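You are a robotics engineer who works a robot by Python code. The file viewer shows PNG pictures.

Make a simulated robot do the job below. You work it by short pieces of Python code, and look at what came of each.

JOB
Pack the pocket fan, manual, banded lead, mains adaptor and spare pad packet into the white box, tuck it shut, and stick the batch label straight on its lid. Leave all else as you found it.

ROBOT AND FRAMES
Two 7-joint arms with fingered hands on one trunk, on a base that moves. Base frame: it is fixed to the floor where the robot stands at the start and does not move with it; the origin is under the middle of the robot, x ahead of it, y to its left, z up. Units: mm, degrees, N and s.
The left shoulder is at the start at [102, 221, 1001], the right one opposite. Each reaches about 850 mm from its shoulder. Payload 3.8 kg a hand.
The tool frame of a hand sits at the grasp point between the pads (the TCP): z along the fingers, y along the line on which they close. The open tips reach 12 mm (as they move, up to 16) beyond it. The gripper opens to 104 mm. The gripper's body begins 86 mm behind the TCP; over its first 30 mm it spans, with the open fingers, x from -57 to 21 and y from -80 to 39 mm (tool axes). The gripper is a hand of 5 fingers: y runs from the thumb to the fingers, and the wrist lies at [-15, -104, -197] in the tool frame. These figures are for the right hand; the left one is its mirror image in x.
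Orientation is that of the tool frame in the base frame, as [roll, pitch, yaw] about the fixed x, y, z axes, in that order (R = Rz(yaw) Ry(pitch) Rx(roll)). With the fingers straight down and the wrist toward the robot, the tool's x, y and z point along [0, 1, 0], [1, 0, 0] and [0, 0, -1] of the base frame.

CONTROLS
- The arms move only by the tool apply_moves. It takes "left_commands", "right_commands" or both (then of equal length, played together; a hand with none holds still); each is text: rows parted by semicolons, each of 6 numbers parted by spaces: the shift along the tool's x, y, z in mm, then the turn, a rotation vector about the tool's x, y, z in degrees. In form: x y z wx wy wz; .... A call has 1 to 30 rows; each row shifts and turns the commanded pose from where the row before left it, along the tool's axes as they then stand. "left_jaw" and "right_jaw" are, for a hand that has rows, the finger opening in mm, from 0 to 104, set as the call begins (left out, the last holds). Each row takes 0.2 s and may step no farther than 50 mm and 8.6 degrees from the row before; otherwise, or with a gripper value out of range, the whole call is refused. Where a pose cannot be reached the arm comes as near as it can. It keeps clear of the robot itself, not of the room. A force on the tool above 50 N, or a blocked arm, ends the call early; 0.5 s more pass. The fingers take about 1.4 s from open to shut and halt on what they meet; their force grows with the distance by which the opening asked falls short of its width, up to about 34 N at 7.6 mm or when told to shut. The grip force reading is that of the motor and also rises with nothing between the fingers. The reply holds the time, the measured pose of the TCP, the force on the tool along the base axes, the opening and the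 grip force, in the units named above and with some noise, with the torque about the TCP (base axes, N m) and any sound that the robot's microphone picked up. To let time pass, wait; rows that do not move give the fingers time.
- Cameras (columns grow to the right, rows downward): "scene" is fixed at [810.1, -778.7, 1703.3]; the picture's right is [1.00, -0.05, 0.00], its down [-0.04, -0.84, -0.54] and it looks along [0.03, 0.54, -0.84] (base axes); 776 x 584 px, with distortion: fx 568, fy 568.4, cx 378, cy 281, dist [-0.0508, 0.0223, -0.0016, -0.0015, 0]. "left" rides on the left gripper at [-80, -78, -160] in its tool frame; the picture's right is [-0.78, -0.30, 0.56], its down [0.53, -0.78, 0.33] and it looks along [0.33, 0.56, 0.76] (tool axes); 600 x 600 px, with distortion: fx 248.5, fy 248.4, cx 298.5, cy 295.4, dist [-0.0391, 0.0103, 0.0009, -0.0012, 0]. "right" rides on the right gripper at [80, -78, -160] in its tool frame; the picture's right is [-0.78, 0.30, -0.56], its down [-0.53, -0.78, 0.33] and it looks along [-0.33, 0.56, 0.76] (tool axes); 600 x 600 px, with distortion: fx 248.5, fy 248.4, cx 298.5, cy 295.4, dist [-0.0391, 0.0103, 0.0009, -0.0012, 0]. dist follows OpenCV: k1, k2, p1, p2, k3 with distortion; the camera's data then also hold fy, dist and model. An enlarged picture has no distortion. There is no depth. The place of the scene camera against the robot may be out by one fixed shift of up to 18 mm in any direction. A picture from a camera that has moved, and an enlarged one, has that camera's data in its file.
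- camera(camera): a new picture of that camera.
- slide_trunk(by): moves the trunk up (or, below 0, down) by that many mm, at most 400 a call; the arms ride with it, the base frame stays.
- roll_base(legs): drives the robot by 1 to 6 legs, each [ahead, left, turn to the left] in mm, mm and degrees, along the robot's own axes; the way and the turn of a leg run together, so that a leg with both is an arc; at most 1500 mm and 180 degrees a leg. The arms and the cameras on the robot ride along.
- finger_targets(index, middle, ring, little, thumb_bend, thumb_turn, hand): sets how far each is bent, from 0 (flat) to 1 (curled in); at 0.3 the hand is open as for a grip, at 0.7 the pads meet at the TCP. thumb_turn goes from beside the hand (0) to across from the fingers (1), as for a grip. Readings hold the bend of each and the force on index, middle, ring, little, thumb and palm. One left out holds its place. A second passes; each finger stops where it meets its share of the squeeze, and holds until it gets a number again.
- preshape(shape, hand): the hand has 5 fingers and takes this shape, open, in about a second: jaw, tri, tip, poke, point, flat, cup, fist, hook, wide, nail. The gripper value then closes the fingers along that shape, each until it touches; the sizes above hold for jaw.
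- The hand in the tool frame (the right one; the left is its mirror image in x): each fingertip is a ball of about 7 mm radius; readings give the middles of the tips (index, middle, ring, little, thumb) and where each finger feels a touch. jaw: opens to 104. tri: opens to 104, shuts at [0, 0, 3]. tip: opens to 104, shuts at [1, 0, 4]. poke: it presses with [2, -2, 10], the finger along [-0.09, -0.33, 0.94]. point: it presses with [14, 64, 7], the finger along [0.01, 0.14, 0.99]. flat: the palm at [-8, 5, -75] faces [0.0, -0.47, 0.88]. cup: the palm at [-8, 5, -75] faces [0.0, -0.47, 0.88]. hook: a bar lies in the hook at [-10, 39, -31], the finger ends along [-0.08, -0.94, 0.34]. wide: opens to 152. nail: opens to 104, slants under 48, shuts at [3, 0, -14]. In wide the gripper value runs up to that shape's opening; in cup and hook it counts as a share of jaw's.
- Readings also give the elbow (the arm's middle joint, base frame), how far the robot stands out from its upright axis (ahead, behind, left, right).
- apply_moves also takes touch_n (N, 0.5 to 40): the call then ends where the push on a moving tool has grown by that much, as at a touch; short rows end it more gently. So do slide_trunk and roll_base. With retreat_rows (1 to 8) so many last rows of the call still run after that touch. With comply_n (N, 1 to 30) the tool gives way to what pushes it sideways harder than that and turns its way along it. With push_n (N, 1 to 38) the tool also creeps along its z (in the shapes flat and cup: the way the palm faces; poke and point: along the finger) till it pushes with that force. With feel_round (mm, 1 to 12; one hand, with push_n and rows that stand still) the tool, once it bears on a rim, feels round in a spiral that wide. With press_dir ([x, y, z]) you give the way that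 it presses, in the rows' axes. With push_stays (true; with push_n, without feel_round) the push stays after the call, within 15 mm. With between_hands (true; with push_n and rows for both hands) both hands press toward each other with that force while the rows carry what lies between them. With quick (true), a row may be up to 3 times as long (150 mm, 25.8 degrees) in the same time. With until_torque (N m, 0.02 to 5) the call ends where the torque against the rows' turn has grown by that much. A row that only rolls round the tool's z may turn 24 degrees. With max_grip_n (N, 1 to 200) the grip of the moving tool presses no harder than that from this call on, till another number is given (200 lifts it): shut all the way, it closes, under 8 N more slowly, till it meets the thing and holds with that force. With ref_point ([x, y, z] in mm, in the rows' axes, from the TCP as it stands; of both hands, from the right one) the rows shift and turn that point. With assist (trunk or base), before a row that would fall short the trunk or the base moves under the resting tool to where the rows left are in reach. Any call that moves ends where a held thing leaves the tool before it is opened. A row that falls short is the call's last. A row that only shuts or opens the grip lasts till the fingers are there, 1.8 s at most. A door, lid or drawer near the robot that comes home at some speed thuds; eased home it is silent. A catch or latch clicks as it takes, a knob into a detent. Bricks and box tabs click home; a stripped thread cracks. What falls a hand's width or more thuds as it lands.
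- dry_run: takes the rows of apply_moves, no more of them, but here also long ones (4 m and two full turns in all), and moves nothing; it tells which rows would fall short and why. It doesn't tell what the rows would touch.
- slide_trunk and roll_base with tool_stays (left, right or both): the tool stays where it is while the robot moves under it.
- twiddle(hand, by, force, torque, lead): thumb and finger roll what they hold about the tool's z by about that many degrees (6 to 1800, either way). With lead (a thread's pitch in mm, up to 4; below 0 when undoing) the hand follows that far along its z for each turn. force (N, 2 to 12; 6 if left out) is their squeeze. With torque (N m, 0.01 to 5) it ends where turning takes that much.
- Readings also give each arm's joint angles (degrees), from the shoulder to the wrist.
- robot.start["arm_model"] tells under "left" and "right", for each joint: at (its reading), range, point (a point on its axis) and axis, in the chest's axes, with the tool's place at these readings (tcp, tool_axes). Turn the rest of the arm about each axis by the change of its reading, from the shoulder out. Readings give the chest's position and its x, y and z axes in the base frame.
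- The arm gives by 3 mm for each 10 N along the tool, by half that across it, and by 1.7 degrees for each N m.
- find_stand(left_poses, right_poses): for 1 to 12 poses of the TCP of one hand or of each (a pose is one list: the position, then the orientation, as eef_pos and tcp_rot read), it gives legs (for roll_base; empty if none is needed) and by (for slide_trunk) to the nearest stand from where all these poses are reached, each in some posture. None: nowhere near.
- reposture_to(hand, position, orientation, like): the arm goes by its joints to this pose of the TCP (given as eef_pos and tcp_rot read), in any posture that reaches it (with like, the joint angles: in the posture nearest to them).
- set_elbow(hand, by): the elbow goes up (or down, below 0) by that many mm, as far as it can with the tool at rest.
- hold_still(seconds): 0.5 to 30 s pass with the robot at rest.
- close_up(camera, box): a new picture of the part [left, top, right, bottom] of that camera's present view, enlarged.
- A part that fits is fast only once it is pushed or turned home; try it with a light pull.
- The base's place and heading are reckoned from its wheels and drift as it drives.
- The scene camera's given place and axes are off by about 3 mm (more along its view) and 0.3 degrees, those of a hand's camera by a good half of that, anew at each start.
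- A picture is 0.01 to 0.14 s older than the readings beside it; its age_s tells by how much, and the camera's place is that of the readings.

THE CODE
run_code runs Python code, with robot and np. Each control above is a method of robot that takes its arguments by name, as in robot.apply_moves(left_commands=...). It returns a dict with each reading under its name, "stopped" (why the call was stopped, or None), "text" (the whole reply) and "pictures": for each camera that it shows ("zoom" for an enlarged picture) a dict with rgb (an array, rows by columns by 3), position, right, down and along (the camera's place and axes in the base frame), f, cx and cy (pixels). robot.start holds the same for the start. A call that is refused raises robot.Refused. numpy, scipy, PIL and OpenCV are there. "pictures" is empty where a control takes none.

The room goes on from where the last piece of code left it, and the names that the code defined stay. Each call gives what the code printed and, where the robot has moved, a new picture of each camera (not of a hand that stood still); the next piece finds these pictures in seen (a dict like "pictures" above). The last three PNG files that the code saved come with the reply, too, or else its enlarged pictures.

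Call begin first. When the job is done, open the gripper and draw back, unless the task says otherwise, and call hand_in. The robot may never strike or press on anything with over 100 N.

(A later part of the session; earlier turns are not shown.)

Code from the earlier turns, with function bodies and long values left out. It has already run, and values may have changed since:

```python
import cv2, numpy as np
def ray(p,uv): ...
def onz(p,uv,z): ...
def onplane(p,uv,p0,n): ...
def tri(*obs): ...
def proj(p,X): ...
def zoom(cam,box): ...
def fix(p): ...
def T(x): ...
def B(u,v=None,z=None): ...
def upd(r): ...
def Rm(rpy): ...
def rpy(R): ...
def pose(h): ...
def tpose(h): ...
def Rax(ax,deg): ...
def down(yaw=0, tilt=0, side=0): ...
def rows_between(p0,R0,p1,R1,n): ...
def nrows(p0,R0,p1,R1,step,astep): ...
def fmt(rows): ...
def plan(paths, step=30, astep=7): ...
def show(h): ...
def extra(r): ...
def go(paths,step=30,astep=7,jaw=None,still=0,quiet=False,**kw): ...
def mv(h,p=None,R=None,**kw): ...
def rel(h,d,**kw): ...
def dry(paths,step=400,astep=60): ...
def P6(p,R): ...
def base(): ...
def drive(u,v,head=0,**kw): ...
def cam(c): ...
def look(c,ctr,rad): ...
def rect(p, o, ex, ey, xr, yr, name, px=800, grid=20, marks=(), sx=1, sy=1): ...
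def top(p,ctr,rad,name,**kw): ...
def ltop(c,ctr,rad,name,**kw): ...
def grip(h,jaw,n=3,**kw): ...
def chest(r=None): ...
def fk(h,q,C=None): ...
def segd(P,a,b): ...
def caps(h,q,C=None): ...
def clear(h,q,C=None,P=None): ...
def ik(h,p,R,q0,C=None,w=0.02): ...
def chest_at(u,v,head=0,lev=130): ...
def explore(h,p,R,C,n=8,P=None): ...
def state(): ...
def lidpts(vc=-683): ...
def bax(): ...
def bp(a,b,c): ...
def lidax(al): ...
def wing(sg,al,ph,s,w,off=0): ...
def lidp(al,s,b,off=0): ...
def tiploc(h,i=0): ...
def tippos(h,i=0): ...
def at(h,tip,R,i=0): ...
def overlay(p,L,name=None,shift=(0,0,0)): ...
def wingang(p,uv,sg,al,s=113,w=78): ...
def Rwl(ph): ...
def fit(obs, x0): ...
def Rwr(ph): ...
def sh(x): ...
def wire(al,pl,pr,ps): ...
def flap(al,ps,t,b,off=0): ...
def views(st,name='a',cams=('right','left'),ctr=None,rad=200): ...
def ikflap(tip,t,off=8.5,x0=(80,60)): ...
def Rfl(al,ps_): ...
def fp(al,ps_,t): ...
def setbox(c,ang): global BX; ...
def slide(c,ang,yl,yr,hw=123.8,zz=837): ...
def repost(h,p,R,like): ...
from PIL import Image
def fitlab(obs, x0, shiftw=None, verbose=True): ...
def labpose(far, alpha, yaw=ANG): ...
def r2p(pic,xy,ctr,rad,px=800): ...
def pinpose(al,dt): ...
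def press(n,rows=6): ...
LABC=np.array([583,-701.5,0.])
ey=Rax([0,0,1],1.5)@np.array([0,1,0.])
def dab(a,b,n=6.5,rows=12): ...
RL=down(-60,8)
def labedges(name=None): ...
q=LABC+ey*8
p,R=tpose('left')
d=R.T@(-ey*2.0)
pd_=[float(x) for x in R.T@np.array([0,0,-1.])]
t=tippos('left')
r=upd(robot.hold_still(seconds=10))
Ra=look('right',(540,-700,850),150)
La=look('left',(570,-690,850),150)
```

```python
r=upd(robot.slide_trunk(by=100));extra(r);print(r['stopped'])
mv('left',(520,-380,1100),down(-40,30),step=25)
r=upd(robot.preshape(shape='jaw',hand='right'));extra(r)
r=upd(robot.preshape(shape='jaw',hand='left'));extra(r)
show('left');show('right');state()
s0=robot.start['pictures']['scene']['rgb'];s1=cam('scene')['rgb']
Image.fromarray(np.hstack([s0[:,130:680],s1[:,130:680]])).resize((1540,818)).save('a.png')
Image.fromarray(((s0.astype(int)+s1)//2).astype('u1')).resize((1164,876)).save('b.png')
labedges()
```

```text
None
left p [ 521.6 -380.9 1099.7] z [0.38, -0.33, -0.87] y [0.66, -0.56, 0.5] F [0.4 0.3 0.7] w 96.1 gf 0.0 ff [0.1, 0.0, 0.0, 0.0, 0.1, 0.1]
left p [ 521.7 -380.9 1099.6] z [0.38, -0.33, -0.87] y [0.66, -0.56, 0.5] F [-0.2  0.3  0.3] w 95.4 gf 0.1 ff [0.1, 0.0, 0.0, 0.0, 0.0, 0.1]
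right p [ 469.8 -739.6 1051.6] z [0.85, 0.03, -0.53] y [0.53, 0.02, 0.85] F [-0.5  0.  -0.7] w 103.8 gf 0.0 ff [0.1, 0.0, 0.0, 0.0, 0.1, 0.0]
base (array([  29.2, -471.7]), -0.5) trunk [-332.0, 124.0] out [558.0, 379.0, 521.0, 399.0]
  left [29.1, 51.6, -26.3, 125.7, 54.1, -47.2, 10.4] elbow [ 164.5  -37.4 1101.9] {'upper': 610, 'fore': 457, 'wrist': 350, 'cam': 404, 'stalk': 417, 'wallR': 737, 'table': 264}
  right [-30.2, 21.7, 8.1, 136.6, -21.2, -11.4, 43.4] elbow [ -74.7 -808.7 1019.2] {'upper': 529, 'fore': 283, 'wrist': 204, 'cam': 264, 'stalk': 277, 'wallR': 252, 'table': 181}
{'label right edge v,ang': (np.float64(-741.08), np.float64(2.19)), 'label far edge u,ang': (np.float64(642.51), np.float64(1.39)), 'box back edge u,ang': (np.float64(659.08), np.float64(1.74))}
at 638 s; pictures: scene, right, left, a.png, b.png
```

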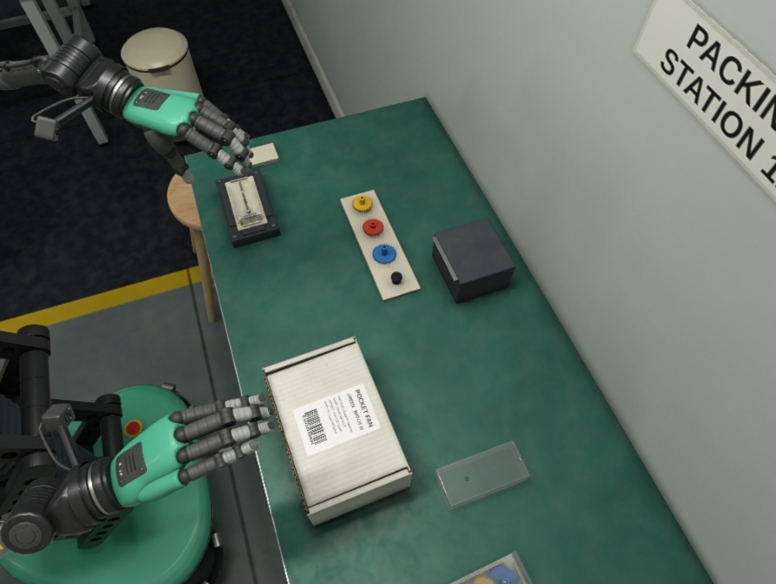

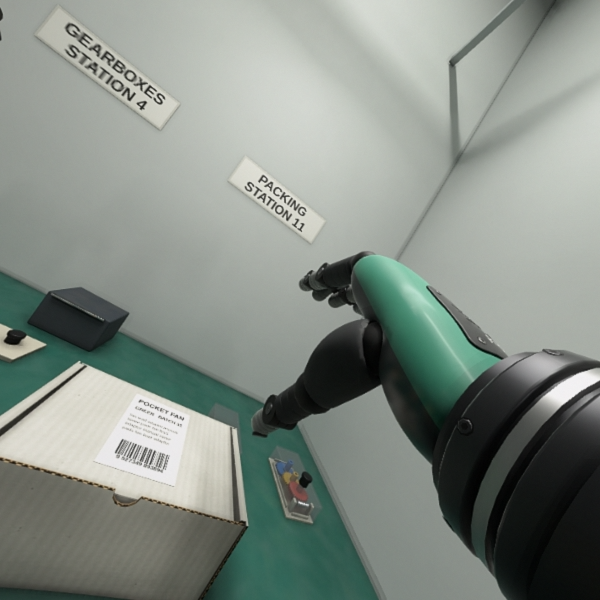

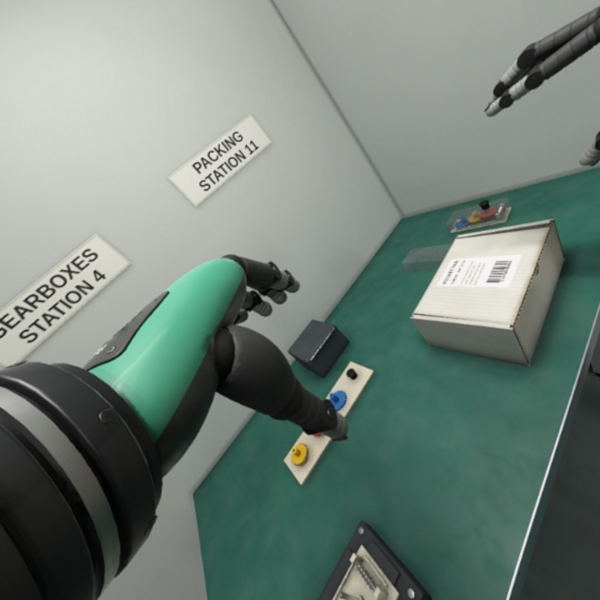

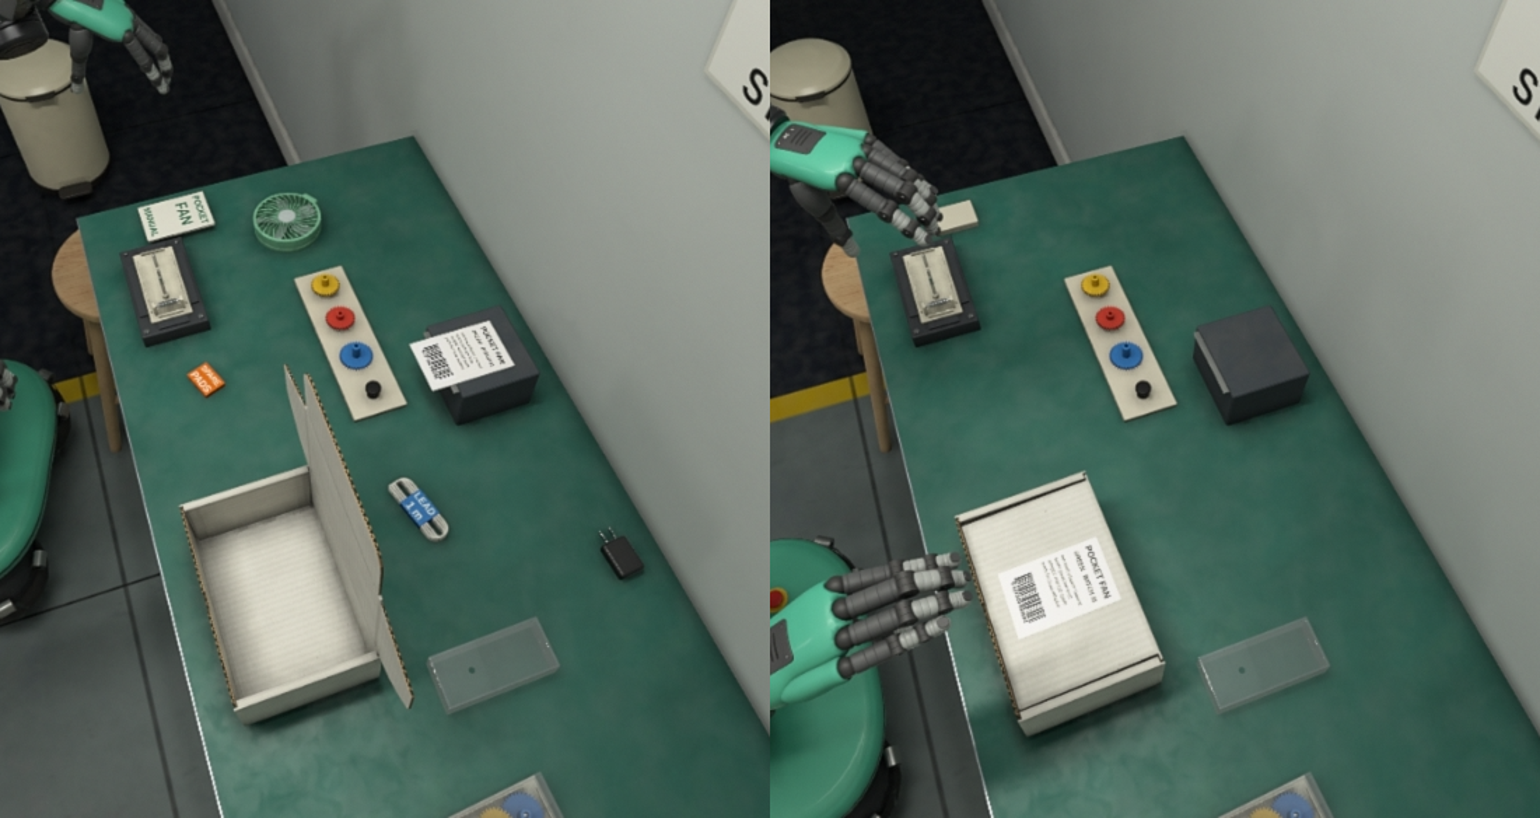

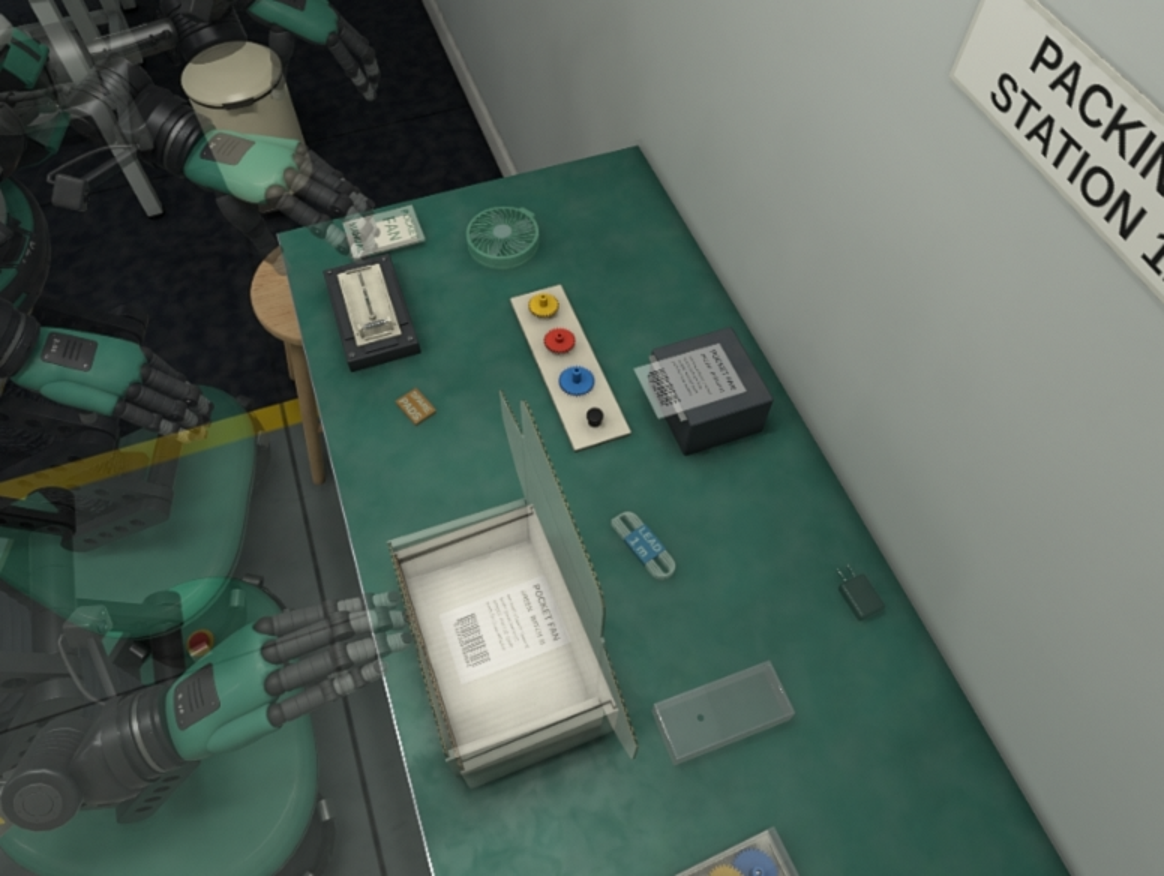

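Request:
hand_in()

```text
Handed in.
```

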